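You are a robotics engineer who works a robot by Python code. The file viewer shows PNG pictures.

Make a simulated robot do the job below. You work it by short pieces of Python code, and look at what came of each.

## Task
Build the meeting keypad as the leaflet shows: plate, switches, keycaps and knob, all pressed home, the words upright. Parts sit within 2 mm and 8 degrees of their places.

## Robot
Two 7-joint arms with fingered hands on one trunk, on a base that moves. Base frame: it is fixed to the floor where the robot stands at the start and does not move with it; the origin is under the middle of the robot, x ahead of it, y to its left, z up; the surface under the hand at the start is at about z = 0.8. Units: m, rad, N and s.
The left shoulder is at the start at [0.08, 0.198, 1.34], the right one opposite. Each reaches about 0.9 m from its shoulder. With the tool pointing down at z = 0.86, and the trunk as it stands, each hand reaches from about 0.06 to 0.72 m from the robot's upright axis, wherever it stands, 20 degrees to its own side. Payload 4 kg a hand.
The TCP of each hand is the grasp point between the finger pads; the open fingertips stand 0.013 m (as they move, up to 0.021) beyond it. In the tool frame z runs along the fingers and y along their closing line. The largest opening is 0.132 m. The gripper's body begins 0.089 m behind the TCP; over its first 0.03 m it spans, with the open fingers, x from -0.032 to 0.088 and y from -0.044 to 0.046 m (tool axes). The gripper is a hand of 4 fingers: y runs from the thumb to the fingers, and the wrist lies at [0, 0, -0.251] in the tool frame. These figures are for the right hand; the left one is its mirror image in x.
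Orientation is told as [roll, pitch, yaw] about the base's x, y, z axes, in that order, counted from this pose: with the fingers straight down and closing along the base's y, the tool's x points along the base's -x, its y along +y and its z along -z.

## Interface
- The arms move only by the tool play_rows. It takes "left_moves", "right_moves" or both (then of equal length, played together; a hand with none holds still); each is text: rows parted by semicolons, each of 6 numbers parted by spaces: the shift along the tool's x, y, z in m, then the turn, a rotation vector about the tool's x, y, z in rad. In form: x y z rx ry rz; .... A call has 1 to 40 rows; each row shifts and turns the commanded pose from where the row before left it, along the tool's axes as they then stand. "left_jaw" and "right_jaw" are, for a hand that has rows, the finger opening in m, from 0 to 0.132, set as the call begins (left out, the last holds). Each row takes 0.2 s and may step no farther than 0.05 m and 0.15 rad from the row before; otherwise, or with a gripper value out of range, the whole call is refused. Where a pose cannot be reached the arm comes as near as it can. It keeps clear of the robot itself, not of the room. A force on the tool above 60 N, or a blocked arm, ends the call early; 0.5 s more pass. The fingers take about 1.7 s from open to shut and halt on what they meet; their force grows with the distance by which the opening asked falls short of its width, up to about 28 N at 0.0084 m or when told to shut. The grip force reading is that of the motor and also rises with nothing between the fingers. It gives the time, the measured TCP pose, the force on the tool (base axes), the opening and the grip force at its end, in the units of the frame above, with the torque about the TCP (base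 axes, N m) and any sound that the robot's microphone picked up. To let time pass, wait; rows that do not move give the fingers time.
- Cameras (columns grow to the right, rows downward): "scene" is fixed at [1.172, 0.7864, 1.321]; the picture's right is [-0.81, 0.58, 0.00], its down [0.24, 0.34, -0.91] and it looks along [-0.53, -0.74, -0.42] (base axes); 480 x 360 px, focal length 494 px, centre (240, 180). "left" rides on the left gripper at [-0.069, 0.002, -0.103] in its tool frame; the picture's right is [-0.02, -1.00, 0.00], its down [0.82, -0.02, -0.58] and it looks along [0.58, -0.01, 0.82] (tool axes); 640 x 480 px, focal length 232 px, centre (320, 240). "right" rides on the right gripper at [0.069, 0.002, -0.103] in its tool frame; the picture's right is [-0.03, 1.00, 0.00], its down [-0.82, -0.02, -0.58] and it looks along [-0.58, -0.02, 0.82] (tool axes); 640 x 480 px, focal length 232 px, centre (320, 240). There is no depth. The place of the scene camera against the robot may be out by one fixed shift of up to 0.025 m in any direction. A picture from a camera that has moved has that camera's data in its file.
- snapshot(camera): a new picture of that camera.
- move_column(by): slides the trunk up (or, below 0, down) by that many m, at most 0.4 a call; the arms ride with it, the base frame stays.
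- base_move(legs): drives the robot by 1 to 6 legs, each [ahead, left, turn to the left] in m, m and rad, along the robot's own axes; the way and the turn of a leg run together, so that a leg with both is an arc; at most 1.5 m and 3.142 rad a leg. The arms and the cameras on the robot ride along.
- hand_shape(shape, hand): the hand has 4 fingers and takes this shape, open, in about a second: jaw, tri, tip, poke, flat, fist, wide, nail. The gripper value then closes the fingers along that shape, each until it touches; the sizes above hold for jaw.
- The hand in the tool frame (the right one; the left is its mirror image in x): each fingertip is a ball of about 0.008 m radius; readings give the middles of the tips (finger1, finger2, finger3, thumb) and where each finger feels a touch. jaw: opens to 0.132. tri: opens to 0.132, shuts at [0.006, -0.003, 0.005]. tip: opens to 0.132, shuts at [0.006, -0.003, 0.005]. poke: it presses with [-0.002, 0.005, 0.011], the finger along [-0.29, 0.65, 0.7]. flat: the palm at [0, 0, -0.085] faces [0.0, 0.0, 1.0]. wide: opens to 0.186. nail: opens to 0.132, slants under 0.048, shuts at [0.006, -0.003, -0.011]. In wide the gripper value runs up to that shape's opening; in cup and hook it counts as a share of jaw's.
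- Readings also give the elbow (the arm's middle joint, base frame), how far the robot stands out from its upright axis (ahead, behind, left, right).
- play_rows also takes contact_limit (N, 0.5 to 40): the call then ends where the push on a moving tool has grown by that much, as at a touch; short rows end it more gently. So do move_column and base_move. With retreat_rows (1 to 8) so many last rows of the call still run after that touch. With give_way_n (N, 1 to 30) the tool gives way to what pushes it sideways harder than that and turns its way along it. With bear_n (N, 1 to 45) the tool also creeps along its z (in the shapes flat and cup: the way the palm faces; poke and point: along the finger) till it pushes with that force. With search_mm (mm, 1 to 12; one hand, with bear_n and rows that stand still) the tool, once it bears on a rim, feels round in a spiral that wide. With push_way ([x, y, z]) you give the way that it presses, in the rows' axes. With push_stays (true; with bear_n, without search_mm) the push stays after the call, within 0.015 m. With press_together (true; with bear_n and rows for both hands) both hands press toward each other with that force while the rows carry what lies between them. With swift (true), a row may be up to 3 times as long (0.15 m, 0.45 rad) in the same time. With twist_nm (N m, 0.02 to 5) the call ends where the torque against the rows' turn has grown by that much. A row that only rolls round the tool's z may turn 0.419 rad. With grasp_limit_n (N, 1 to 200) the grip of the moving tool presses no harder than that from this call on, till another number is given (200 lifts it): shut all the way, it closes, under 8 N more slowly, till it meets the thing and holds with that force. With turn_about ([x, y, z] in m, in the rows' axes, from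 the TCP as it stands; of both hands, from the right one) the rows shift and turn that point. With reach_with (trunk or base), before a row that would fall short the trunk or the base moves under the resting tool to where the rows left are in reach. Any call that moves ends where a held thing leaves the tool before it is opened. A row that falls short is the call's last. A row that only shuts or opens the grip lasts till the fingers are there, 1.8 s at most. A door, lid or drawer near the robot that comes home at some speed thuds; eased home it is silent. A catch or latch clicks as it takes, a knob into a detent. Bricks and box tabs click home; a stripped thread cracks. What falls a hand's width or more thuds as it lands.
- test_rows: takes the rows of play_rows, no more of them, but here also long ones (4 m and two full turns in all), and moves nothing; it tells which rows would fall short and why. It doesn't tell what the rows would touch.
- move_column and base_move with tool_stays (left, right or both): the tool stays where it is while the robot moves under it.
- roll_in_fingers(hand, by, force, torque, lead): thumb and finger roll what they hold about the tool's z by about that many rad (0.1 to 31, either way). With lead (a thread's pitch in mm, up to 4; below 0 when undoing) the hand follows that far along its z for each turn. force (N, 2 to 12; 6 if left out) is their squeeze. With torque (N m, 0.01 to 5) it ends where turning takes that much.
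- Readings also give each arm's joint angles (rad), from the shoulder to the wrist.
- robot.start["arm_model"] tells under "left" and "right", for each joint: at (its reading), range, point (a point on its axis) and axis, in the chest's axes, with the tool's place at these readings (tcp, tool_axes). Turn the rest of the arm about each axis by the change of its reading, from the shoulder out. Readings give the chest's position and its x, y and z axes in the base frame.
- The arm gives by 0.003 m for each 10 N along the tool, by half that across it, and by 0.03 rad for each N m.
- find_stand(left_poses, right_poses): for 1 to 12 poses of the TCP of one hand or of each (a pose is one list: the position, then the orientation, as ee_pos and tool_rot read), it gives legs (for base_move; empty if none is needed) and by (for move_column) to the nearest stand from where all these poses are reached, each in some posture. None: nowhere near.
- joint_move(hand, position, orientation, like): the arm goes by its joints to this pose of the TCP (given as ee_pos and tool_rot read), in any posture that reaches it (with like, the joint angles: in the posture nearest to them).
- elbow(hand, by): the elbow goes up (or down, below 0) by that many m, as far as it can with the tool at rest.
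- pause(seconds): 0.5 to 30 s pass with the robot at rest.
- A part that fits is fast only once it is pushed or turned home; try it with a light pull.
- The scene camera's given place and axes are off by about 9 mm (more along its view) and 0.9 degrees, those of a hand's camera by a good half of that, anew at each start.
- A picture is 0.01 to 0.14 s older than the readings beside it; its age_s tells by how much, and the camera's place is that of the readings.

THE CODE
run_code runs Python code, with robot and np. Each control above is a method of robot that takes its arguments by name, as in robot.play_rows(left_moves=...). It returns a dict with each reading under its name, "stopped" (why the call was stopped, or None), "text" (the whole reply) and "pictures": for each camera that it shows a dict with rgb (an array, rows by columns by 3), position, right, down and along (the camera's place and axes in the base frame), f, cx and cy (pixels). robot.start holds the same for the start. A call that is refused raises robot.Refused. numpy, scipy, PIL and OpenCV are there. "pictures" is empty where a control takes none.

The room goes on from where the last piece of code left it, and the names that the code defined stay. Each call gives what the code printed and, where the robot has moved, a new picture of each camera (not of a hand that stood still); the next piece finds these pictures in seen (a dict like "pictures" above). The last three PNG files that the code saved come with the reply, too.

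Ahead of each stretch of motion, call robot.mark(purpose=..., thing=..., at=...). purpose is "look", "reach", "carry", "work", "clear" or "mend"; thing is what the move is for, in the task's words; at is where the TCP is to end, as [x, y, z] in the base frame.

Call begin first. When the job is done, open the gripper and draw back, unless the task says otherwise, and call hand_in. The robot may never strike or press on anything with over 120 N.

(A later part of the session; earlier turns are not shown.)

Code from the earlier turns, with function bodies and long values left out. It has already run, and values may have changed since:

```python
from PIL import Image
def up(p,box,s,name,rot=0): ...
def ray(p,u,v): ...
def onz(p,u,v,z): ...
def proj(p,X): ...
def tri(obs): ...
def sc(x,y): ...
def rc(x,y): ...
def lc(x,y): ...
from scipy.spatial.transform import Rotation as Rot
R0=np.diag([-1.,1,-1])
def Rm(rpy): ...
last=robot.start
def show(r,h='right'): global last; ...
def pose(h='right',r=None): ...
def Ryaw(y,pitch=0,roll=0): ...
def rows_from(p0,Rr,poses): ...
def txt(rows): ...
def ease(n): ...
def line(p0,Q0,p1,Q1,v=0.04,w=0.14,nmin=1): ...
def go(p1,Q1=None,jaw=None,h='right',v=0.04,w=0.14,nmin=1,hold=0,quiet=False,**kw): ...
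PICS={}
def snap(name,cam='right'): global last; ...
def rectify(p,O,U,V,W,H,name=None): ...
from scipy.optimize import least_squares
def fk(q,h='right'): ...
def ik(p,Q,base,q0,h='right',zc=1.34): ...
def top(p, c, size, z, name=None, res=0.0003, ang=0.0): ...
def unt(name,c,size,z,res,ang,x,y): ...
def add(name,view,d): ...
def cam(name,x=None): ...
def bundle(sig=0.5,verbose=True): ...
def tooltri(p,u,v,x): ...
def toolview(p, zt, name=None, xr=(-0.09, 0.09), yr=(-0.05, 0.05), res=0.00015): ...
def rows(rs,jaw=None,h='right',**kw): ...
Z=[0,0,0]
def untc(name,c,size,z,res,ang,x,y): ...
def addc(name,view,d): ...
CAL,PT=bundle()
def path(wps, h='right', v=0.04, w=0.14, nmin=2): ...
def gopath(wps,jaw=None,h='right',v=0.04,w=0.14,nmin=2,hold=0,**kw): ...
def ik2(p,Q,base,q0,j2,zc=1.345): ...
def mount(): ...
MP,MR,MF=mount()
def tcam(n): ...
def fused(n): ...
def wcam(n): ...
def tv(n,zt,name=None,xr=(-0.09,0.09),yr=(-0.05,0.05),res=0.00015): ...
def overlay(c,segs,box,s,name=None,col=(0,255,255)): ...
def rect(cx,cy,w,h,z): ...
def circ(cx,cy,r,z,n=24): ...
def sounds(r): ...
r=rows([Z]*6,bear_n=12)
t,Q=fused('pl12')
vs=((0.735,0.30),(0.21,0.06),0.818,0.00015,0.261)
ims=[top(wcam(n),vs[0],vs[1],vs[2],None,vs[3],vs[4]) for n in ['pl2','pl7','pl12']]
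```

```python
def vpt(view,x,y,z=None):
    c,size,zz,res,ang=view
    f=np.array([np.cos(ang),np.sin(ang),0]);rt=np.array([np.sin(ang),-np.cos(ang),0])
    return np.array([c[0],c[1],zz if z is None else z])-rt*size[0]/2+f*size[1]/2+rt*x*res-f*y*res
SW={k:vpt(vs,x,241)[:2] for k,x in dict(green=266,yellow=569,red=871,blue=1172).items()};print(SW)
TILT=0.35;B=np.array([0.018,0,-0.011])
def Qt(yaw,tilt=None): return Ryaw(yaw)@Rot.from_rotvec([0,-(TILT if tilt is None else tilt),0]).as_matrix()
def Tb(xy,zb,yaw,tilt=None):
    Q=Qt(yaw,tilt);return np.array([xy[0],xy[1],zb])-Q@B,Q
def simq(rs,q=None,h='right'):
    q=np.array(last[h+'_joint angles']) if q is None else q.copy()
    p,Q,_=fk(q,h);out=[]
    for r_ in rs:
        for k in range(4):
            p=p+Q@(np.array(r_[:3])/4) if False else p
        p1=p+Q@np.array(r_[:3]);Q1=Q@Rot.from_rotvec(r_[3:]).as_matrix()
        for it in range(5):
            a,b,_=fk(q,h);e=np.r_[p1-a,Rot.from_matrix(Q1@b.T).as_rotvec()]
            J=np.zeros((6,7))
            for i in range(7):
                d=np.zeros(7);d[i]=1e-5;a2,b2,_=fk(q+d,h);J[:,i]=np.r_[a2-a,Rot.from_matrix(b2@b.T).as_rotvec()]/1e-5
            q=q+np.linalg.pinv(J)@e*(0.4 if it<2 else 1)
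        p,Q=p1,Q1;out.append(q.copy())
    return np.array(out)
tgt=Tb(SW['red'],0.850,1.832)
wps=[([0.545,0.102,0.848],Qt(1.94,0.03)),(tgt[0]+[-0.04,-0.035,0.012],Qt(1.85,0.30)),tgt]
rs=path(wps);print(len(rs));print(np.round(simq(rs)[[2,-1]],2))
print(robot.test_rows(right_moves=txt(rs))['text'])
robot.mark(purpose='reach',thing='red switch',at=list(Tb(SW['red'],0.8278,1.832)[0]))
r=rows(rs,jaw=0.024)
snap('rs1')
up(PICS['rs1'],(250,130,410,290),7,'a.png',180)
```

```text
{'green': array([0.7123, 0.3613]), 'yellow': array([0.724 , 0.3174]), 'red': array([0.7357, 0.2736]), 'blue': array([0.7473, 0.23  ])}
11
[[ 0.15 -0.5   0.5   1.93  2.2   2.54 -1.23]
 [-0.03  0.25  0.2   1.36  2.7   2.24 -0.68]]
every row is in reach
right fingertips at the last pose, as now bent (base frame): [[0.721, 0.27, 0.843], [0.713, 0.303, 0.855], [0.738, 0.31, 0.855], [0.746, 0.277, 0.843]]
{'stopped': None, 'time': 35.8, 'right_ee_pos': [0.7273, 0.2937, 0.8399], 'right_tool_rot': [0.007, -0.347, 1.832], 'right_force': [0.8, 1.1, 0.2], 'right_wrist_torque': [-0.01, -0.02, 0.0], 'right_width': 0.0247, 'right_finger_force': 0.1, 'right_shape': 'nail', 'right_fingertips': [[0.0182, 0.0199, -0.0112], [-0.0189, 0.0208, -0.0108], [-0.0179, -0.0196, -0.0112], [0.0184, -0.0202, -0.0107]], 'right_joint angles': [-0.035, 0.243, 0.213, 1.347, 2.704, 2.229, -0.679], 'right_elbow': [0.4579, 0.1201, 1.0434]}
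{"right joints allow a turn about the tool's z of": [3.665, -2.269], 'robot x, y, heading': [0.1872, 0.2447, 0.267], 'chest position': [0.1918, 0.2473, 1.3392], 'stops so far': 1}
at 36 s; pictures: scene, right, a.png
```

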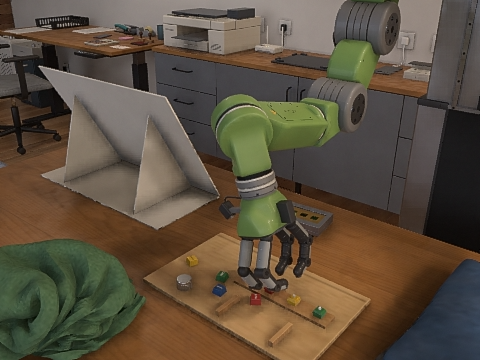

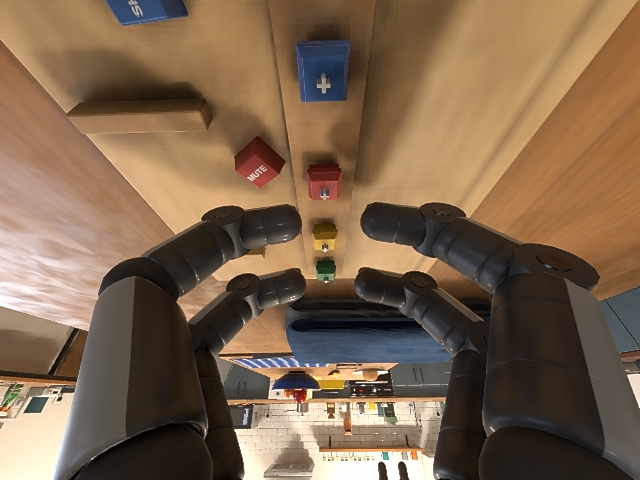

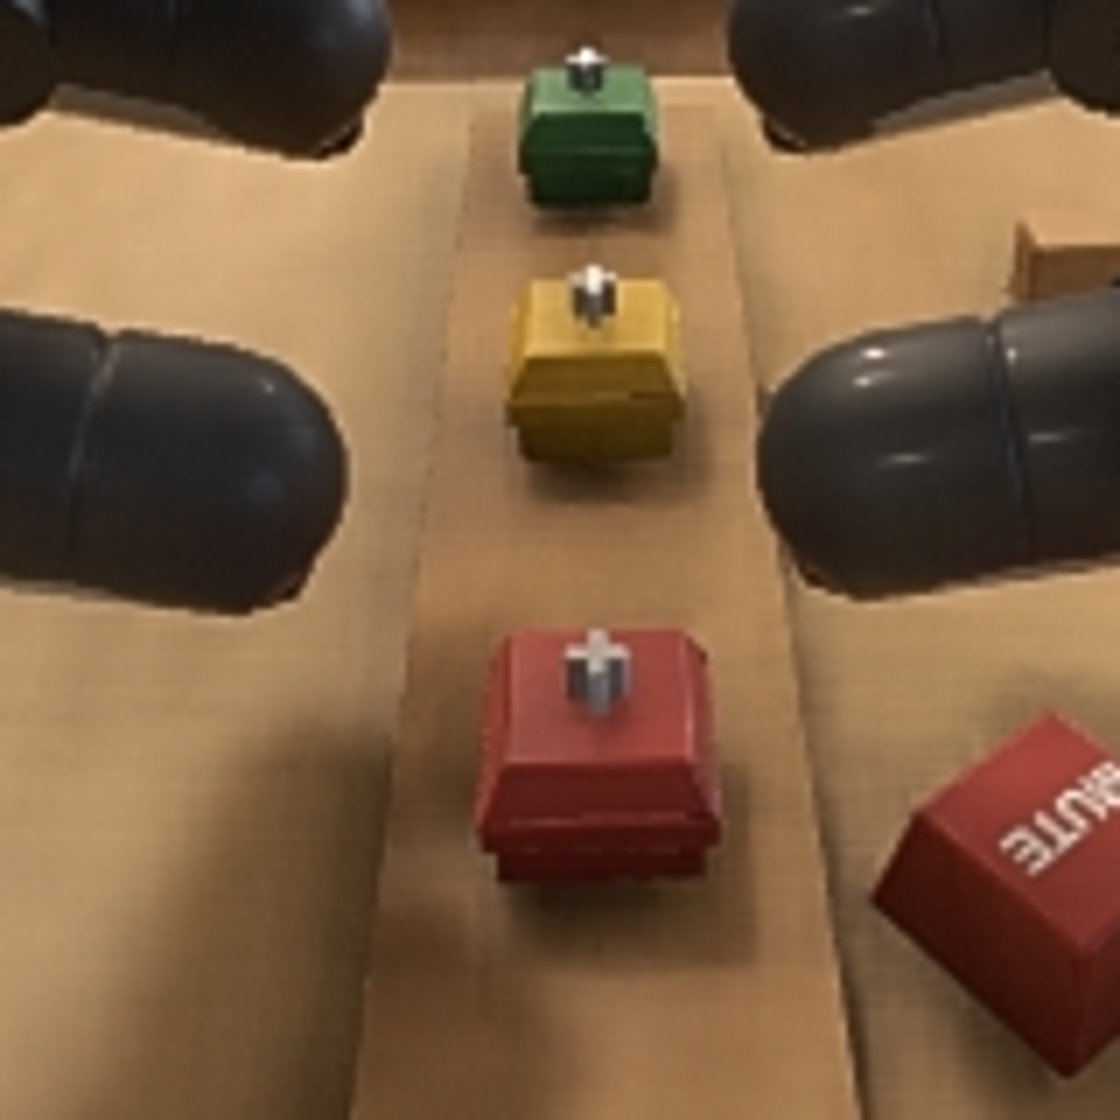

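```python
up(PICS['rs1'],(270,20,380,120),9,'a.png',180)
def swpts(d):
    wt,wf,wl,zt,zft,zfb,zl,zs=d
    # frame: x toward the camera side, y to the picture's left (when turned upright), z up; z=0 at the flange's underside
    return dict(tFL=(-wt/2,wt/2,zt),tFR=(-wt/2,-wt/2,zt),tNL=(wt/2,wt/2,zt),tNR=(wt/2,-wt/2,zt),
      fNL=(wf/2,wf/2,zft),fNR=(wf/2,-wf/2,zft),bNL=(wf/2,wf/2,0),bNR=(wf/2,-wf/2,0),lNL=(wl/2,wl/2,zl),lNR=(wl/2,-wl/2,zl),st=(0,0,zs))
def frame(yaw):
    # columns: x toward the camera side (tool +x), y = tool +y, z up  (left-handed on purpose)
    Q=Ryaw(yaw);return np.c_[Q[:,0],Q[:,1],[0,0,1]]
def z180(box,s): return lambda x,y:(box[2]-x/s,box[3]-y/s)
a=z180((250,130,410,290),7);b=z180((215,310,305,440),9)
SO=[('rs1','red',a,dict(tFL=(511,631),tFR=(685,629),tNL=(503,764),tNR=(695,761),fNL=(478,822),fNR=(720,818),bNL=(479,851),bNR=(720,848),lNL=(499,883),lNR=(704,878),st=(597,648))),
('rs1','yellow',a,dict(tFL=(528,279),tFR=(664,277),tNL=(526,356),tNR=(668,353),fNL=(506,400),fNR=(686,396),lNL=(521,461),lNR=(673,458),st=(594,275))),
('pl2','blue',b,dict(tFL=(437,782),tFR=(603,781),tNL=(468,883),tNR=(645,880),fNL=(425,949),fNR=(660,946),bNR=(657,980),lNL=(420,1040),lNR=(612,1035),st=(548,778))),
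('pl2','red',b,dict(tFL=(327,478),tFR=(465,477),tNL=(353,549),tNR=(503,547),fNL=(324,609),fNR=(514,605),lNL=(320,700),lNR=(480,697),st=(423,459)))]
cols=['red','yellow','blue']
def f(x):
    d=swpts(np.r_[x[0:5],0,x[5:7]]);z0=x[7];r=[]
    for n,c,m,o in SO:
        i=cols.index(c);C=wcam(n);P=np.r_[x[8+2*i:10+2*i],z0]
        for k,xy in o.items(): r.append((proj(C,P+frame(1.832)@np.array(d[k]))-m(*xy))/0.4)
    for i,c in enumerate(cols): r.append((x[8+2*i:10+2*i]-SW[c])/0.0006)
    return np.concatenate(r)
s=least_squares(f,np.r_[.012,.0156,.0138,.0057,.002,-.0055,.0095,.818,np.concatenate([SW[c] for c in cols])],x_scale=0.001)
print(s.x,np.sqrt(np.mean(s.fun**2))*0.4);print(np.round(s.fun*0.4,1))
t,Q=fused('rs1');print('B',t+Q@B)
```

```text
[ 0.012   0.0156  0.0136  0.006   0.0025 -0.0051  0.0099  0.8175  0.7343
  0.2757  0.7226  0.3199  0.7466  0.2308] 0.6006215329851585
[-0.4 -0.4  0.  -0.1 -0.7 -0.6  0.  -0.3 -0.6 -0.8 -0.5 -0.4 -0.8 -0.1
 -0.3  0.4 -0.7 -0.6 -0.1 -0.5 -0.3 -0.9 -0.4 -0.4  0.7 -0.3 -0.2 -0.
  0.5 -0.  -0.3 -0.2  0.  -0.2 -0.4  0.1 -0.1  0.1 -0.1 -0.7  0.8 -0.1
 -0.2 -0.   0.4 -0.1 -0.4 -0.2 -0.5 -0.1 -0.6 -0.1  0.4 -0.   0.4 -0.
 -0.  -0.3 -0.5  0.5  0.9  0.8 -0.1  0.8  1.1  0.8  0.7  0.7  1.   0.9
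  0.2  0.7  1.3  1.   0.7  0.8  0.7  1.  -0.9  1.4 -0.9  1.7 -0.5  0.6]
B [0.7334 0.274  0.8438]
at 36 s; pictures: a.png
```

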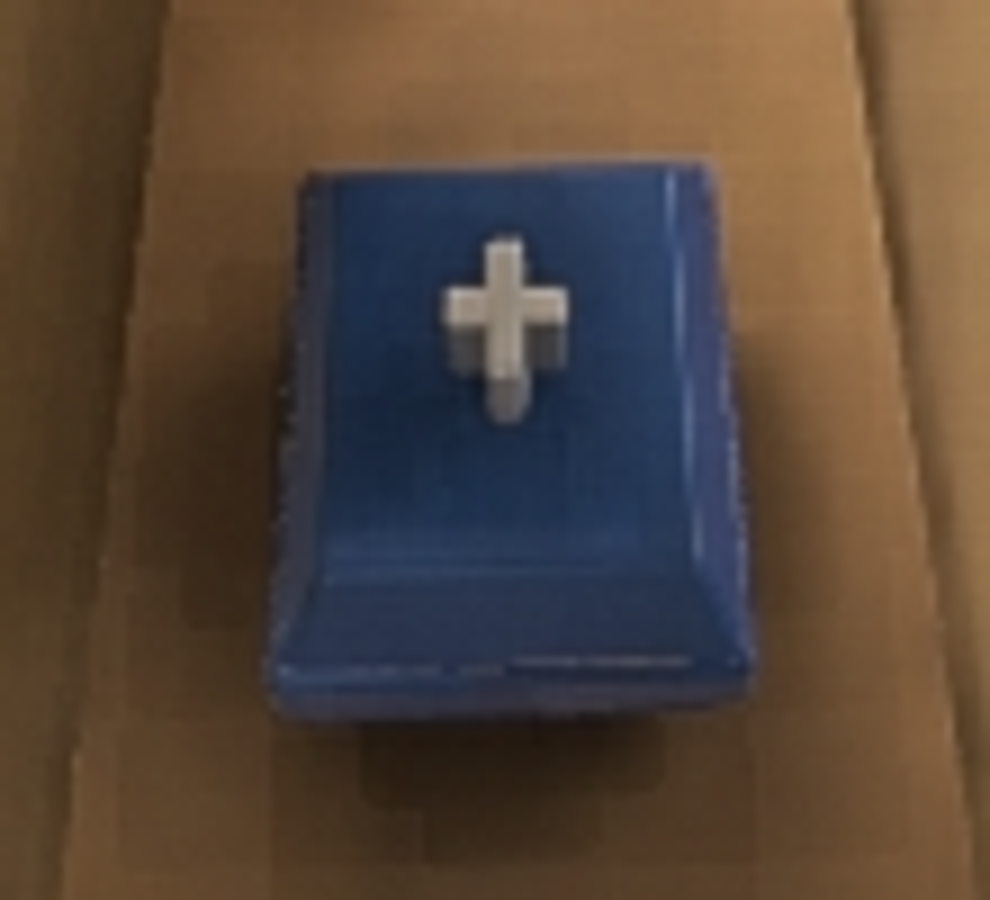

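```python
SD=np.array([0.012,0.0156,0.0137,0.006,0.0025,0,-0.005,0.010]);SP=swpts(SD)
def fitpose(n,pts,uvs,x0,extra=0,sig=0.4,prior=None):
    # pts: model points (or a function of extra params); pose = x,y,z,yaw in the base frame, by the fused camera
    C=wcam(n);uvs=np.array(uvs,float)
    def f(x):
        P=np.array(pts(x[4:]) if callable(pts) else pts)
        r=((proj(C,x[:3]+P@frame(x[3]).T)-uvs)/sig).ravel()
        return r if prior is None else np.r_[r,prior(x)]
    s=least_squares(f,np.array(x0,float),x_scale=0.001)
    sd=np.sqrt(np.diag(np.linalg.pinv(s.jac.T@s.jac)))
    print('fit',s.x,'sd',sd,'rms',round(np.sqrt(np.mean(s.fun[:uvs.size]**2))*sig,2))
    return s.x
c=z180((270,20,380,120),9)
ob=[(0,a,SO[0][3]),(-1,a,SO[1][3]),(1,c,dict(tFL=(333,170),tFR=(671,163),tNL=(322,581),tNR=(699,573),fNL=(270,676),fNR=(757,664),st=(505,307)))]
uv=[m(*xy) for i,m,o in ob for k,xy in o.items()]
x=fitpose('rs1',lambda e:[np.array(SP[k])+[i*e[0],0,0] for i,m,o in ob for k in o],uv,[0.735,0.274,0.818,1.832,0.0455])
t,Q=fused('rs1');Bw=t+Q@B;print('switch - B, levelled frame',frame(x[3]).T@(x[:3]-Bw),'yaw err',x[3]-Rot.from_matrix(Q@Rot.from_rotvec([0,TILT,0]).as_matrix()@R0).as_euler('xyz')[2])
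C=tcam('rs1')
for uv_ in [(410-347/7,290-470/7),(410-757/7,290-465/7)]:
    o,d=ray(C,*uv_);print('inner edge of tip',o+d*(B[2]-o[2])/d[2])
```

```text
fit [0.7343 0.2752 0.8183 1.8275 0.0453] sd [0.0001 0.0002 0.0003 0.001  0.0002] rms 0.35
switch - B, levelled frame [-0.0009 -0.0012 -0.0255] yaw err -0.006222705639211901
inner edge of tip [ 0.0173  0.0134 -0.011 ]
inner edge of tip [ 0.0175 -0.011  -0.011 ]
at 36 s; pictures: none, as the robot has not moved
```

```python
Bc=np.array([0.0177,0.0008,-0.011])
def lev(steps,tilt=None,piv=None):
    # steps: (dx toward camera side, dy, dz up, dyaw, dtilt) of the pinch point, in the levelled frame; gives rows
    tilt=TILT if tilt is None else tilt;piv=Bc if piv is None else piv
    yaw=0.;b=np.zeros(3);Q=Qt(0,tilt);p=b-Q@piv;F=frame(0);poses=[];p0,Q0=p,Q
    for s_ in steps:
        s_=np.r_[s_,np.zeros(5-len(s_))];b=b+F@s_[:3];yaw+=s_[3];tilt+=s_[4];Q=Qt(yaw,tilt);poses.append((b-Q@piv,Q))
    return rows_from(p0,Q0,poses)
def split(d,fr): d=np.array(d,float);return [d*f for f in fr]
def down(dx,dy,dz,dyaw=0,n=4):
    e=np.diff(np.r_[0,ease(n)]);lat=np.diff(np.r_[0,np.minimum(1,ease(n)*1.6)])
    return [(dx*l,dy*l,dz*k,dyaw*l) for l,k in zip(lat,e)]
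r=rows(lev(down(-0.0006,-0.002,-0.0159,-0.005)),jaw=0.020)
snap('rs2')
up(PICS['rs2'],(270,150,390,270),9,'a.png',180)
r=rows([Z],jaw=0.0,grasp_limit_n=8)
snap('rs3')
up(PICS['rs3'],(270,150,390,270),9,'b.png',180)
```

```text
{'stopped': None, 'time': 36.8, 'right_ee_pos': [0.7301, 0.2952, 0.8233], 'right_tool_rot': [0.007, -0.348, 1.832], 'right_force': [0.4, -0.4, -1.1], 'right_wrist_torque': [0.02, 0.0, -0.01], 'right_width': 0.0197, 'right_finger_force': 0.1, 'right_shape': 'nail', 'right_fingertips': [[0.018, 0.0186, -0.0101], [-0.0184, 0.0175, -0.0115], [-0.0181, -0.0181, -0.0099], [0.0175, -0.0173, -0.0109]], 'right_joint angles': [-0.035, 0.26, 0.18, 1.312, 2.749, 2.152, -0.648], 'right_elbow': [0.4585, 0.1213, 1.0405]}
{"right joints allow a turn about the tool's z of": [3.665, -2.269], 'robot x, y, heading': [0.1872, 0.2447, 0.267], 'chest position': [0.1918, 0.2472, 1.3392], 'stops so far': 1}
{'stopped': None, 'time': 37.9, 'right_ee_pos': [0.73, 0.2951, 0.8232], 'right_tool_rot': [0.006, -0.348, 1.831], 'right_force': [-1.3, -0.9, 0.7], 'right_mean force': [-0.24, -0.13, 0.4], 'right_wrist_torque': [0.0, 0.02, 0.01], 'right_width': 0.0054, 'right_finger_force': 8.1, 'right_shape': 'nail', 'right_fingertips': [[0.0176, 0.0117, -0.0104], [-0.0176, 0.007, -0.0099], [-0.0185, -0.0059, -0.0098], [0.0179, -0.0141, -0.0108]], 'right_touch': [[0.0212, 0.007, -0.0043], None, None, [0.0194, -0.0096, -0.0052]], 'right_joint angles': [-0.035, 0.26, 0.18, 1.312, 2.747, 2.152, -0.648], 'right_elbow': [0.4585, 0.1213, 1.0405]}
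{"right joints allow a turn about the tool's z of": [3.665, -2.269], 'robot x, y, heading': [0.1872, 0.2447, 0.267], 'chest position': [0.1918, 0.2473, 1.3392], 'stops so far': 1}
at 38 s; pictures: scene, right, a.png, b.png
```

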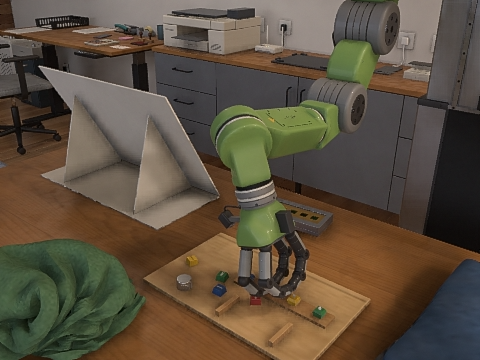

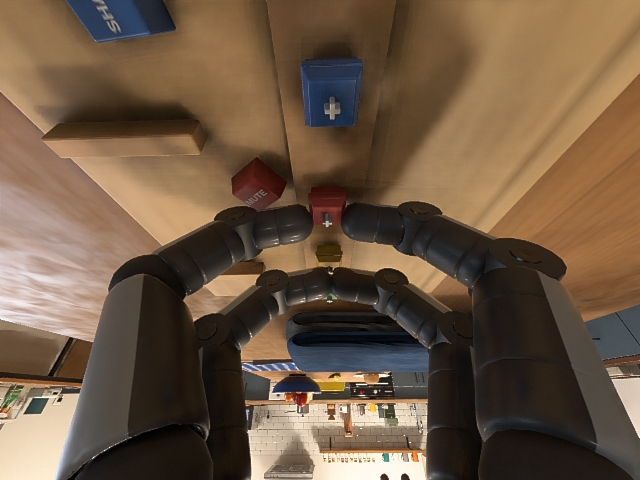

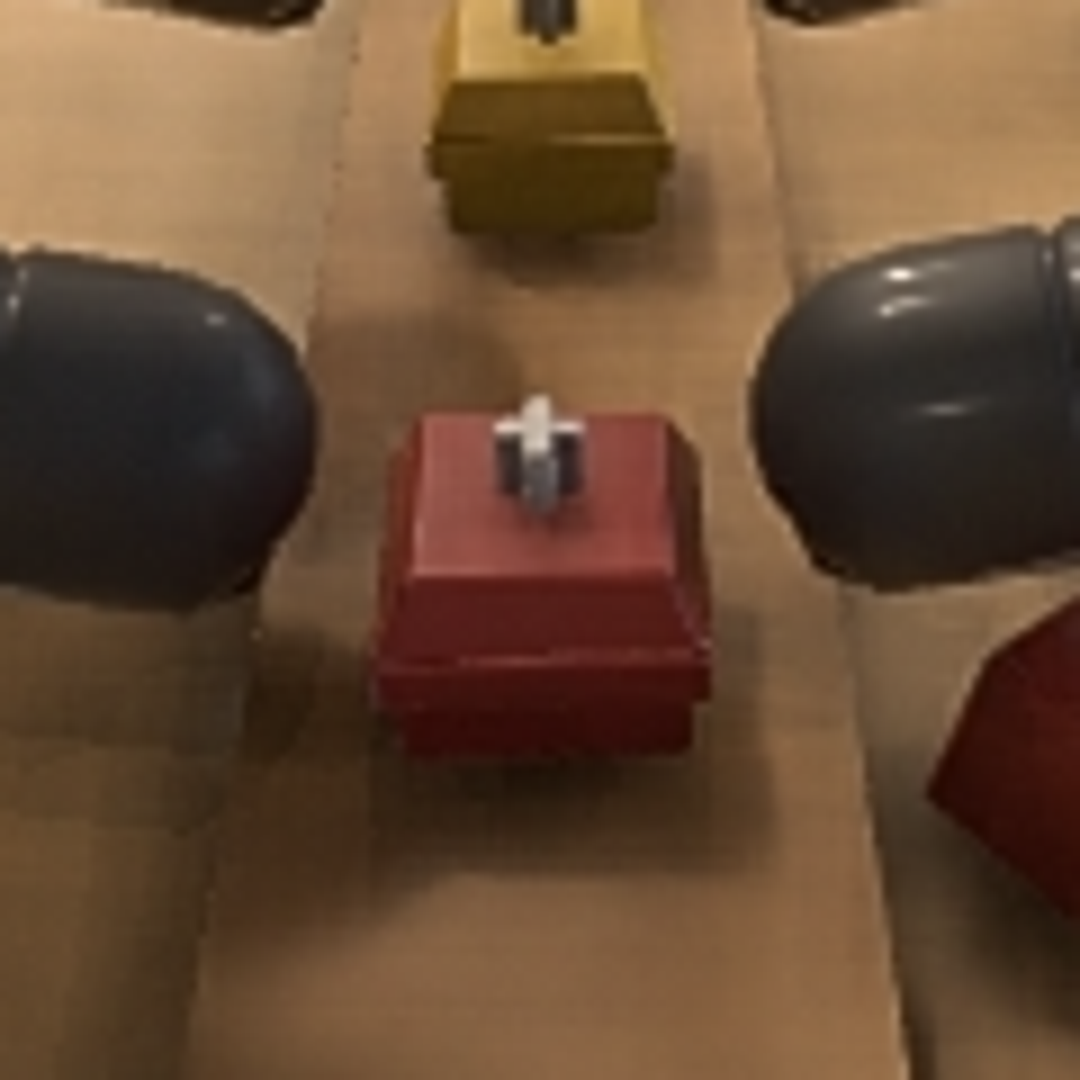

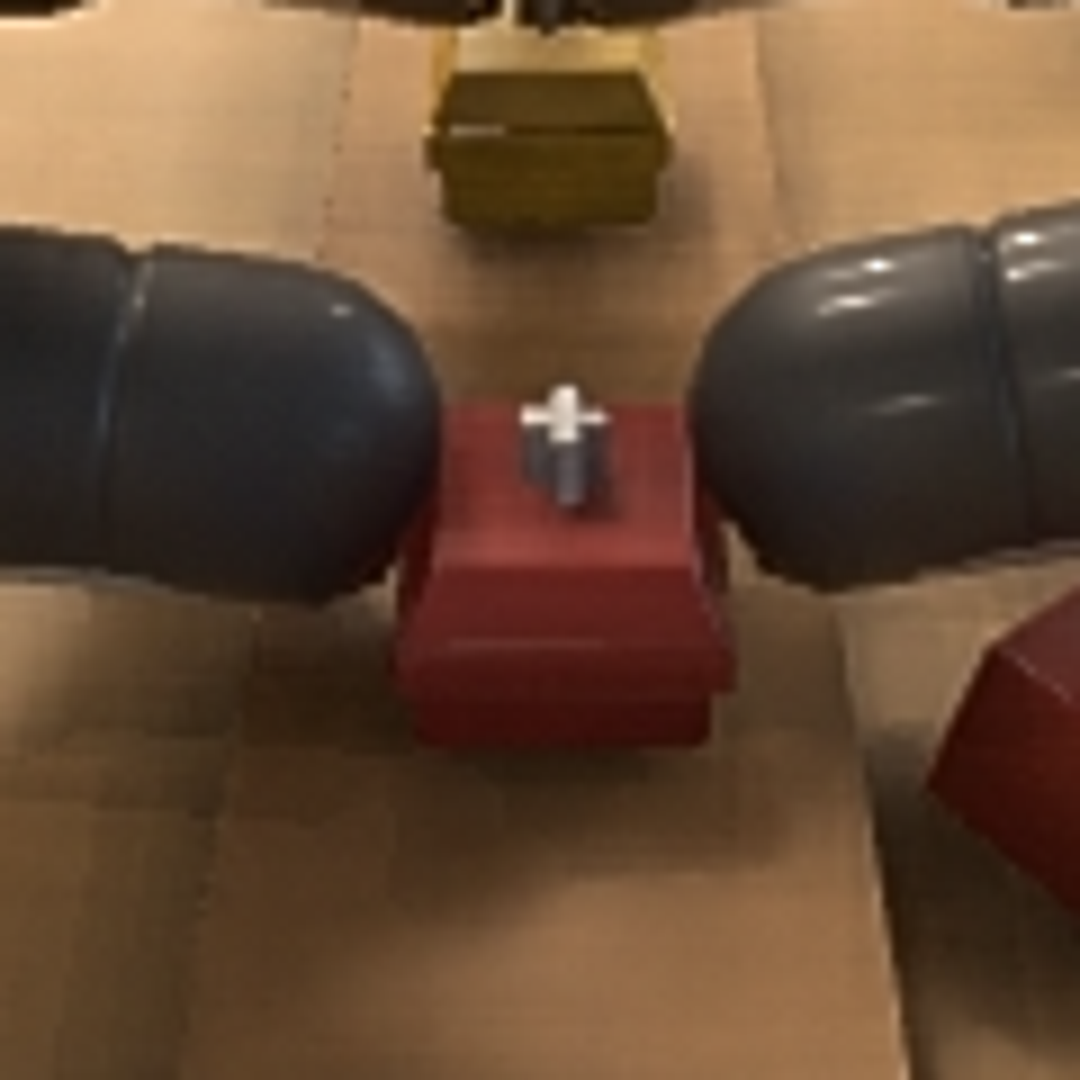

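```python
robot.mark(purpose='carry',thing='red switch',at=list(Tb(PT['h1'][:2],0.830,1.951)[0]))
r=rows(lev([(0,0,0.003),(0,0,0.006),(0,0,0.008),(0,0,0.005)]))
snap('rs4')
up(PICS['rs4'],(270,140,390,260),9,'a.png',180)
```

```text
{'stopped': None, 'time': 39.1, 'right_ee_pos': [0.7301, 0.2944, 0.845], 'right_tool_rot': [0.004, -0.348, 1.831], 'right_force': [0.2, 0.0, -0.5], 'right_wrist_torque': [0.0, 0.01, 0.01], 'right_width': 0.0039, 'right_finger_force': 8.0, 'right_shape': 'nail', 'right_fingertips': [[0.0181, 0.0121, -0.0098], [-0.018, 0.0058, -0.0124], [-0.0173, -0.0049, -0.0123], [0.018, -0.0131, -0.0094]], 'right_touch': [[0.0192, 0.0064, -0.0027], None, None, [0.0187, -0.0084, -0.0031]], 'right_joint angles': [-0.035, 0.248, 0.222, 1.344, 2.697, 2.239, -0.681], 'right_elbow': [0.4619, 0.1225, 1.0408]}
{"right joints allow a turn about the tool's z of": [3.665, -2.269], 'robot x, y, heading': [0.1872, 0.2447, 0.267], 'chest position': [0.1917, 0.2472, 1.3392], 'stops so far': 1}
at 39 s; pictures: scene, right, a.png
```

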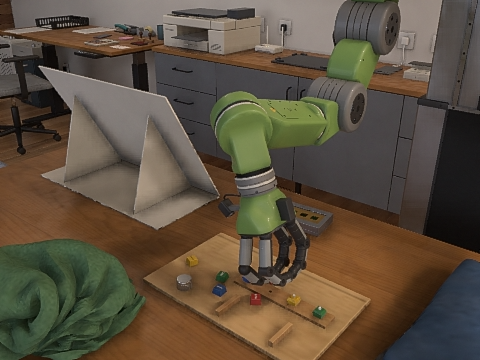

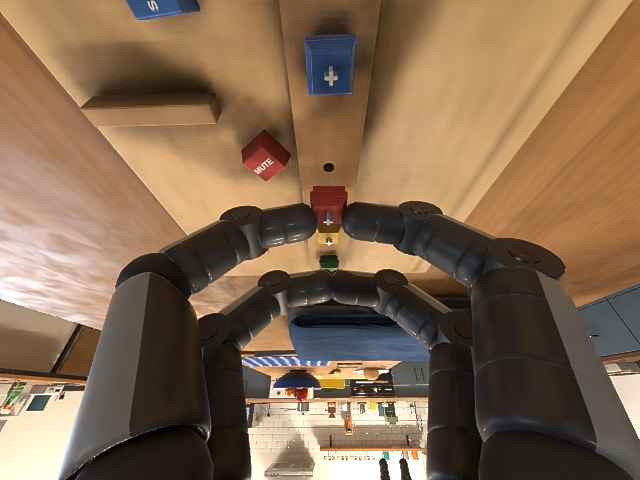

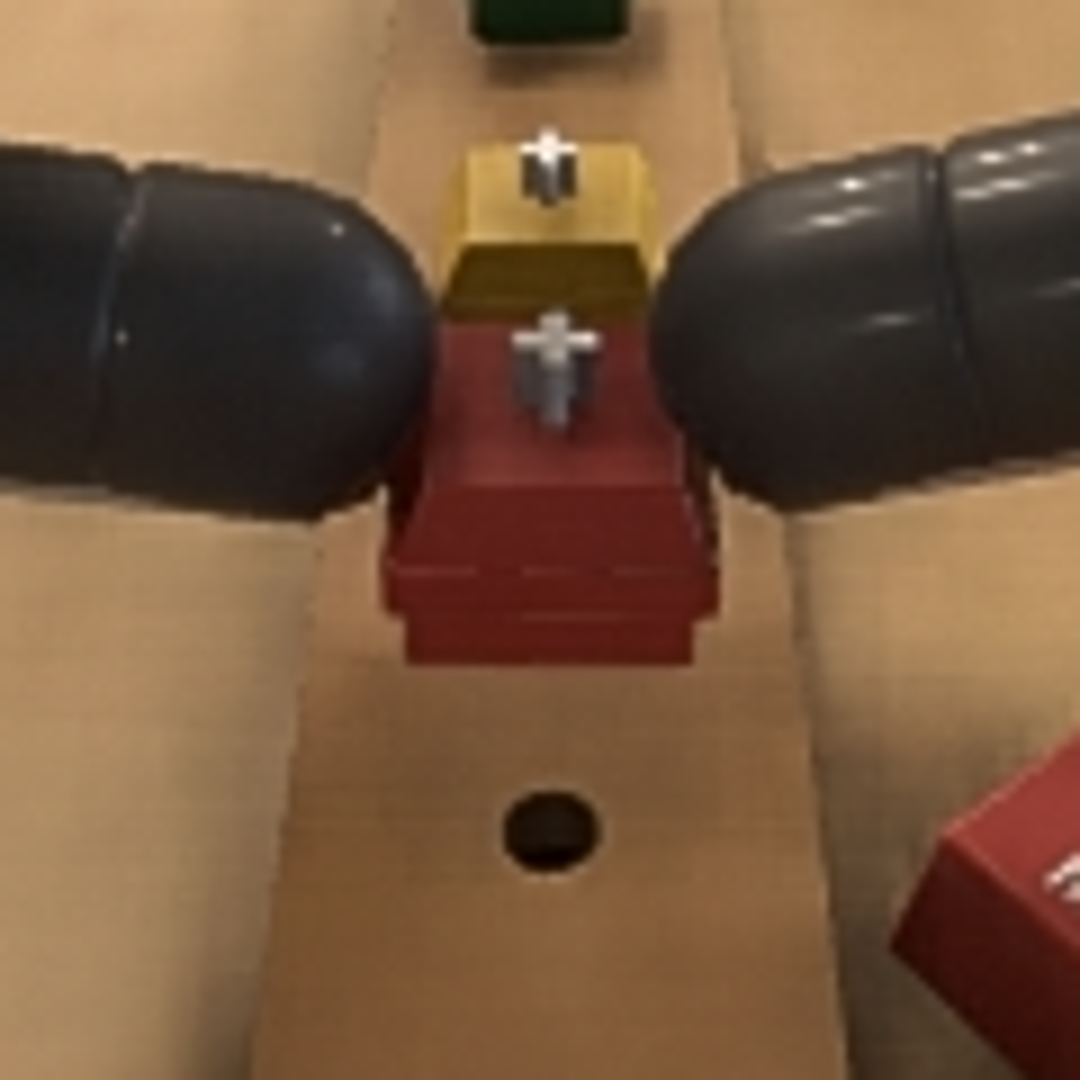

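```python
CASE=np.array([0.5385,0.0963]);CY=1.949
def hole(i): return CASE+frame(CY)[:2,0]*([-0.054,-0.030,-0.006,0.018,0.050][i])
tgt=Tb(hole(0),0.843,CY)
wps=[(tgt[0]+[0.05,0.03,0.016],Qt(1.92)),tgt]
rs=path(wps);qs=simq(rs);print(len(rs));print(np.round(qs[-3:],2))
if qs[:,1].min()>-0.7:
    r=rows(rs)
    snap('rs5')
    up(PICS['rs5'],(250,110,410,270),7,'a.png',180)
```

```text
9
[[ 0.16 -0.47  0.44  1.93  2.47  2.58 -1.17]
 [ 0.2  -0.53  0.43  1.97  2.48  2.55 -1.21]
 [ 0.23 -0.57  0.42  2.    2.49  2.53 -1.24]]
{'stopped': None, 'time': 41.5, 'right_ee_pos': [0.5112, 0.1685, 0.84], 'right_tool_rot': [0.006, -0.352, 1.941], 'right_force': [-0.4, -0.1, -0.6], 'right_wrist_torque': [0.0, 0.06, 0.0], 'right_width': 0.0036, 'right_finger_force': 8.1, 'right_shape': 'nail', 'right_fingertips': [[0.0181, 0.0121, -0.0098], [-0.018, 0.0058, -0.0124], [-0.0173, -0.0049, -0.0123], [0.018, -0.0131, -0.0094]], 'right_touch': [[0.0205, 0.0068, -0.004], None, None, [0.0204, -0.0086, -0.0025]], 'right_joint angles': [0.222, -0.578, 0.44, 1.984, 2.487, 2.534, -1.225], 'right_elbow': [0.2402, 0.0771, 1.0289]}
{"right joints allow a turn about the tool's z of": [4.189, -1.745], 'robot x, y, heading': [0.1872, 0.2447, 0.267], 'chest position': [0.1914, 0.2466, 1.3385], 'stops so far': 1}
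at 41 s; pictures: scene, right, a.png
```

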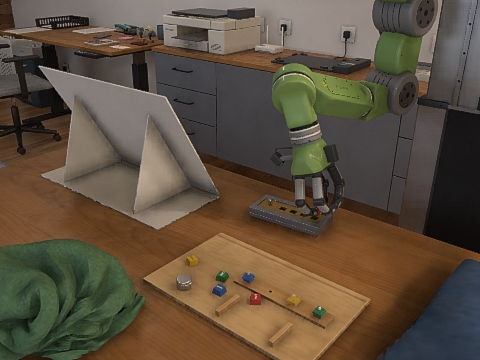

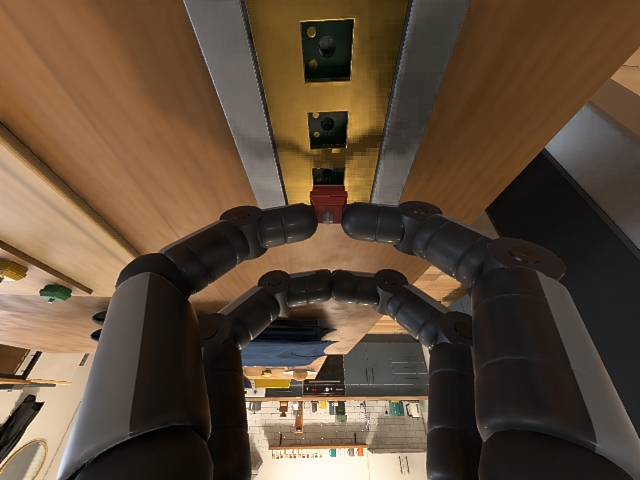

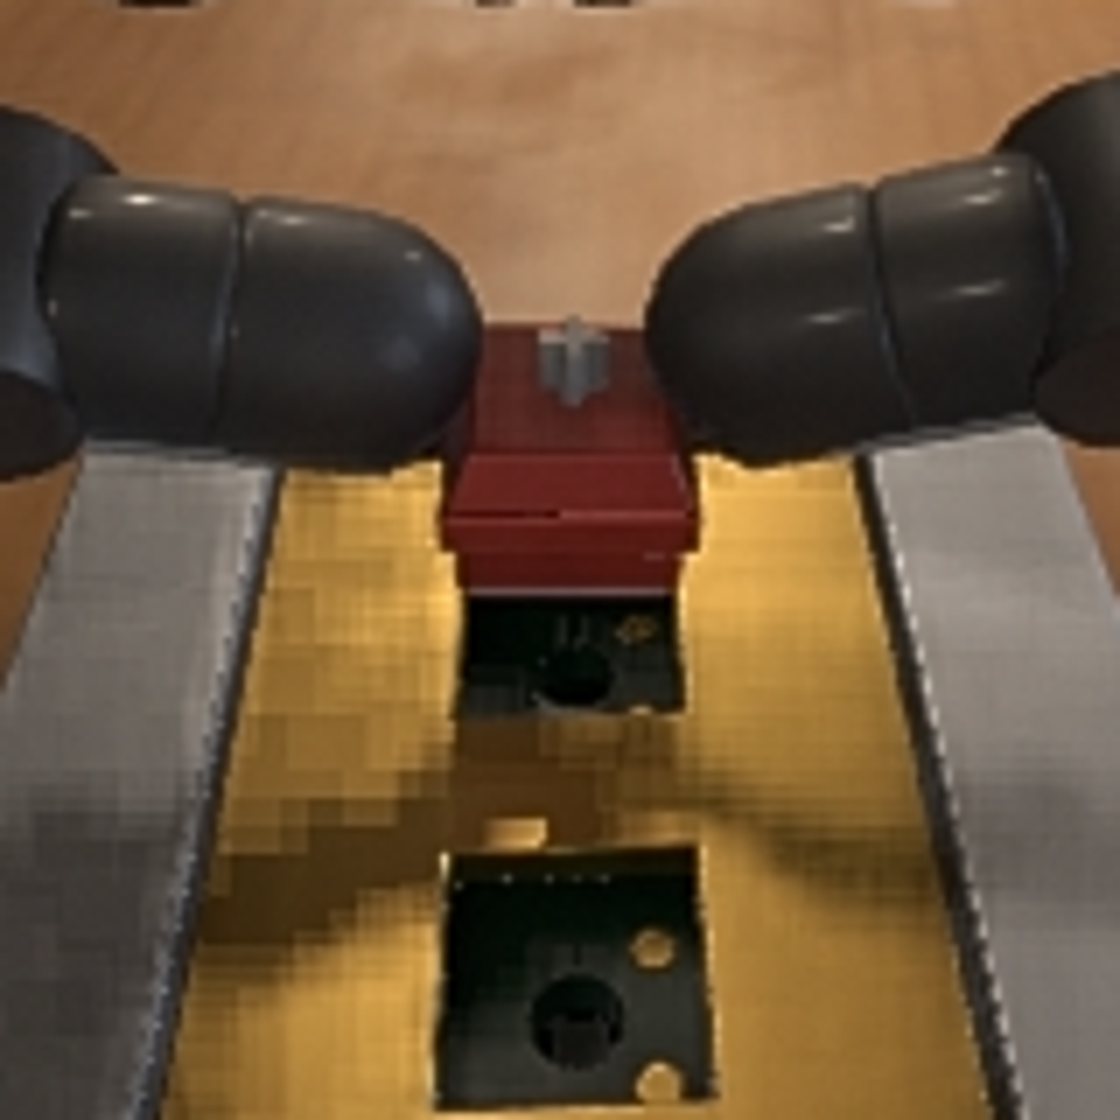

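```python
from scipy.ndimage import map_coordinates, gaussian_filter
def edgefit(C,segfun,x0,prior=None,rng=(3,2,1.5,1.2),step=1.5,verbose=True,mask=None):
    img=np.stack([gaussian_filter(C['rgb'][...,k].astype(float),0.5) for k in range(3)])
    x=np.array(x0,float)
    for R_ in rng:
        segs=segfun(x);S=[];M=[];N=[];Wt=[]
        for i,(A_,B_) in enumerate(segs):
            a_,b_=proj(C,A_),proj(C,B_);Lp=np.linalg.norm(b_-a_)
            if Lp<2: continue
            n_=max(2,int(Lp/step));nrm=np.array([-(b_-a_)[1],(b_-a_)[0]])/Lp
            for s_ in np.linspace(0.12,0.88,n_):
                q=proj(C,A_+(B_-A_)*s_)
                if not(4<q[0]<636 and 4<q[1]<476) or (mask is not None and mask(q)): continue
                ts=np.arange(-R_-0.5,R_+0.51,0.125);tan=np.array([nrm[1],-nrm[0]])
                pr=0
                for w_ in(-0.7,0,0.7):
                    pts=q+ts[:,None]*nrm+w_*tan-0.5
                    pr=pr+np.array([map_coordinates(img[k],[pts[:,1],pts[:,0]],order=1) for k in range(3)])/3
                g=np.linalg.norm(pr[:,8:]-pr[:,:-8],axis=0);tt=ts[4:-4];j=np.argmax(g)
                if j in(0,len(g)-1) or g[j]<6: continue
                w_=np.clip(g-0.6*g[j],0,None)*(np.abs(tt-tt[j])<1.0);t0=(w_*tt).sum()/w_.sum()
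                S.append((i,s_));M.append(q+t0*nrm);N.append(nrm);Wt.append(min(1,g[j]/20))
        I=np.array([i for i,_ in S]);Ss=np.array([s_ for _,s_ in S])[:,None];M=np.array(M);N=np.array(N);Wt=np.array(Wt)
        def f(x):
            sg=np.array(segfun(x));q=proj(C,sg[I,0]+(sg[I,1]-sg[I,0])*Ss)
            r=((q-M)*N).sum(1)*Wt/0.4
            return r if prior is None else np.r_[r,prior(x)]
        s=least_squares(f,x,loss='soft_l1',x_scale=0.001);x=s.x
    sd=np.sqrt(np.diag(np.linalg.pinv(s.jac.T@s.jac)))
    if verbose: print('edgefit',x,'sd',sd,'n',len(I),'rms',round(np.sqrt(np.mean(s.fun[:len(I)]**2))*0.4,2))
    return x
def lcam(n,tilt=None):
    # camera in the levelled frame at the pinch point Bc: x toward the camera side, y = tool y, z up
    t,Q=fused(n);ex=Q[:,0].copy();ex[2]=0;ex/=np.linalg.norm(ex);ey=np.array([ex[1],-ex[0],0]);
    if ey@Q[:,1]<0: ey=-ey
    F=np.c_[ex,ey,[0,0,1]];c=tcam(n);A=F.T@Q
    for k in('right','down','along'): c[k]=A@c[k]
    c['position']=A@(MP-Bc);c['F']=F;c['Bw']=t+Q@Bc
    return c
def place(P,x,rot=None):
    P=np.array(P,float);Rz=Rot.from_euler('z',x[3]).as_matrix()
    if rot is not None: Rz=Rz@Rot.from_rotvec([rot[0],rot[1],0]).as_matrix()
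    return P@Rz.T+x[:3]
def sq(cx,w,z,h=None):
    r_=rect(cx,0,w,w if h is None else h,z);return [(r_[i],r_[i+1]) for i in range(4)]
HX=np.array([-0.054,-0.030,-0.006,0.018,0.050])
def plate_segs(i,holes,part=True,rim=True):
    def fn(x):
        sg=[]
        for j in holes: sg+=sq(HX[j]-HX[i],x[4],0)
        if part: sg+=[sq(0,x[4],0)[1]]
        if rim:
            for sy in(-1,1): sg.append(([-0.004,sy*x[5]/2,0.0025],[0.080-HX[i]-0.002,sy*x[5]/2,0.0025]))
        return place(np.array(sg).reshape(-1,3),x).reshape(-1,2,3)
    return fn
def sw_segs(x):
    P={k:np.array(v) for k,v in SP.items()};up_=np.array([0,0,1.])
    sg=[(P['tNL'],P['tNR']),(P['lNL'],P['lNR']),(P['tNL'],P['fNL']),(P['tNR'],P['fNR']),(P['fNL'],P['bNL']),(P['fNR'],P['bNR']),
        (P['lNL'],P['lNL']+up_*0.0035),(P['lNR'],P['lNR']+up_*0.0035),(P['tFL']*[1,.6,1],P['tFR']*[1,.6,1]),
        (P['fNL'],P['fNL']-[0.005,0,0]),(P['fNR'],P['fNR']-[0.005,0,0])]
    return place(np.array(sg).reshape(-1,3),x,x[4:6]).reshape(-1,2,3)
C=lcam('rs5')
xp=edgefit(C,plate_segs(0,[1,2]),[0,0,0.8205-C['Bw'][2],0,0.0144,0.071],rng=(5,3,2,1.2))
xs=edgefit(C,sw_segs,[0,-0.001,-0.0098,0,0,0],prior=lambda x:[x[0]/0.001,x[4]/0.05,x[5]/0.05,x[3]/0.05])
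print('B',C['Bw'],'hole world',C['Bw']+C['F']@xp[:3])
im=overlay(C,list(plate_segs(0,[1,2])(xp))+list(sw_segs(xs)),np.array((250,10,410,240)),5)
Image.fromarray(im).rotate(180).save('a.png')
# the switch as it stood in the holder just before and after closing
for n in['rs2','rs3']:
    C=lcam(n)
    def row_segs(x):
        P={k:np.array(v) for k,v in SP.items()}
        one=np.array([(P['tNL'],P['tNR']),(P['lNL'],P['lNR']),(P['tFL'],P['tFR']),(P['fNL'],P['fNL']-[0.012,0,0]),(P['fNR'],P['fNR']-[0.012,0,0])]).reshape(-1,3)
        sg=np.r_[one+[0.0453,0,0],one[2:4]-[0.0453,0,0],one[:2]-[0.0453,0,0]]
        return place(sg,x).reshape(-1,2,3)
    edgefit(C,row_segs,[0,0,-0.0096,0]);edgefit(C,sw_segs,[0,-0.0005,-0.0098,0,0,0],prior=lambda x:[x[0]/0.001,x[4]/0.005,x[5]/0.005,x[3]/0.05])
```

```text
edgefit [ 0.0003 -0.0005 -0.0255  0.0014  0.0149  0.0733] sd [0.0001 0.     0.0002 0.0001 0.     0.0001] n 28704 rms 0.31
edgefit [-0.0001 -0.0003 -0.0104 -0.0071  0.0456  0.0072] sd [0.0003 0.0001 0.0003 0.0157 0.0151 0.0068] n 76 rms 0.22
B [0.5177 0.149  0.8439] hole world [0.5183 0.1488 0.8184]
edgefit [-0.0002 -0.0002 -0.0103  0.004 ] sd [0.     0.0002 0.0001 0.0043] n 147 rms 0.33
edgefit [-0.0014 -0.0001 -0.0112  0.0334 -0.0034 -0.0118] sd [0.0004 0.0001 0.0004 0.0152 0.0064 0.0081] n 73 rms 0.32
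edgefit [-0.0008  0.0003 -0.0102 -0.004 ] sd [0.     0.0002 0.0001 0.0045] n 169 rms 0.41
edgefit [-0.0011 -0.0011 -0.0103  0.0047  0.0038 -0.0059] sd [0.0004 0.0001 0.0003 0.0154 0.0065 0.0065] n 72 rms 0.21
at 41 s; pictures: a.png
```

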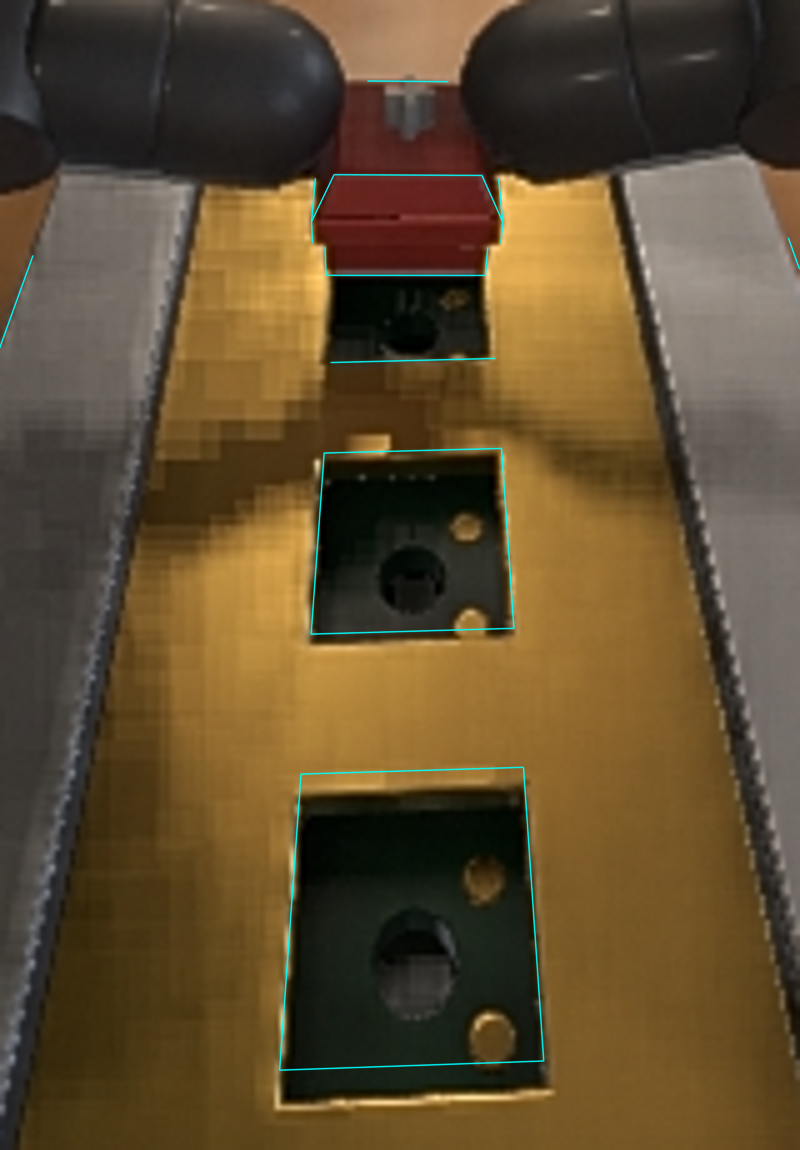

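```python
def plate_segs(i,holes,part=True,rim=True):
    def fn(x):
        sg=[]
        for j in holes: sg+=sq(HX[j]-HX[i],x[4],0)
        if part: sg+=[sq(0,x[4],0)[1]]
        if rim:
            for sy in(-1,1): sg.append(([0.0,sy*x[5]/2,0.0025],[0.050,sy*x[5]/2,0.0025]))
        return place(np.array(sg).reshape(-1,3),x).reshape(-1,2,3)
    return fn
C=lcam('rs5')
xp=edgefit(C,plate_segs(0,[1,2]),[0.001,-0.0005,-0.0235,0,0.0144,0.0712],rng=(5,3,2,1.2,1.2))
print('B',C['Bw'],'hole world',C['Bw']+C['F']@xp[:3])
im=overlay(C,list(plate_segs(0,[1,2])(xp))+list(sw_segs(xs)),np.array((180,0,480,240)),4.5)
Image.fromarray(im).rotate(180).save('a.png')
```

```text
edgefit [ 0.0022 -0.0003 -0.0233 -0.0065  0.0146  0.0713] sd [0.     0.     0.0001 0.0008 0.     0.0001] n 443 rms 0.31
B [0.5177 0.149  0.8439] hole world [0.5188 0.147  0.8206]
at 41 s; pictures: a.png
```

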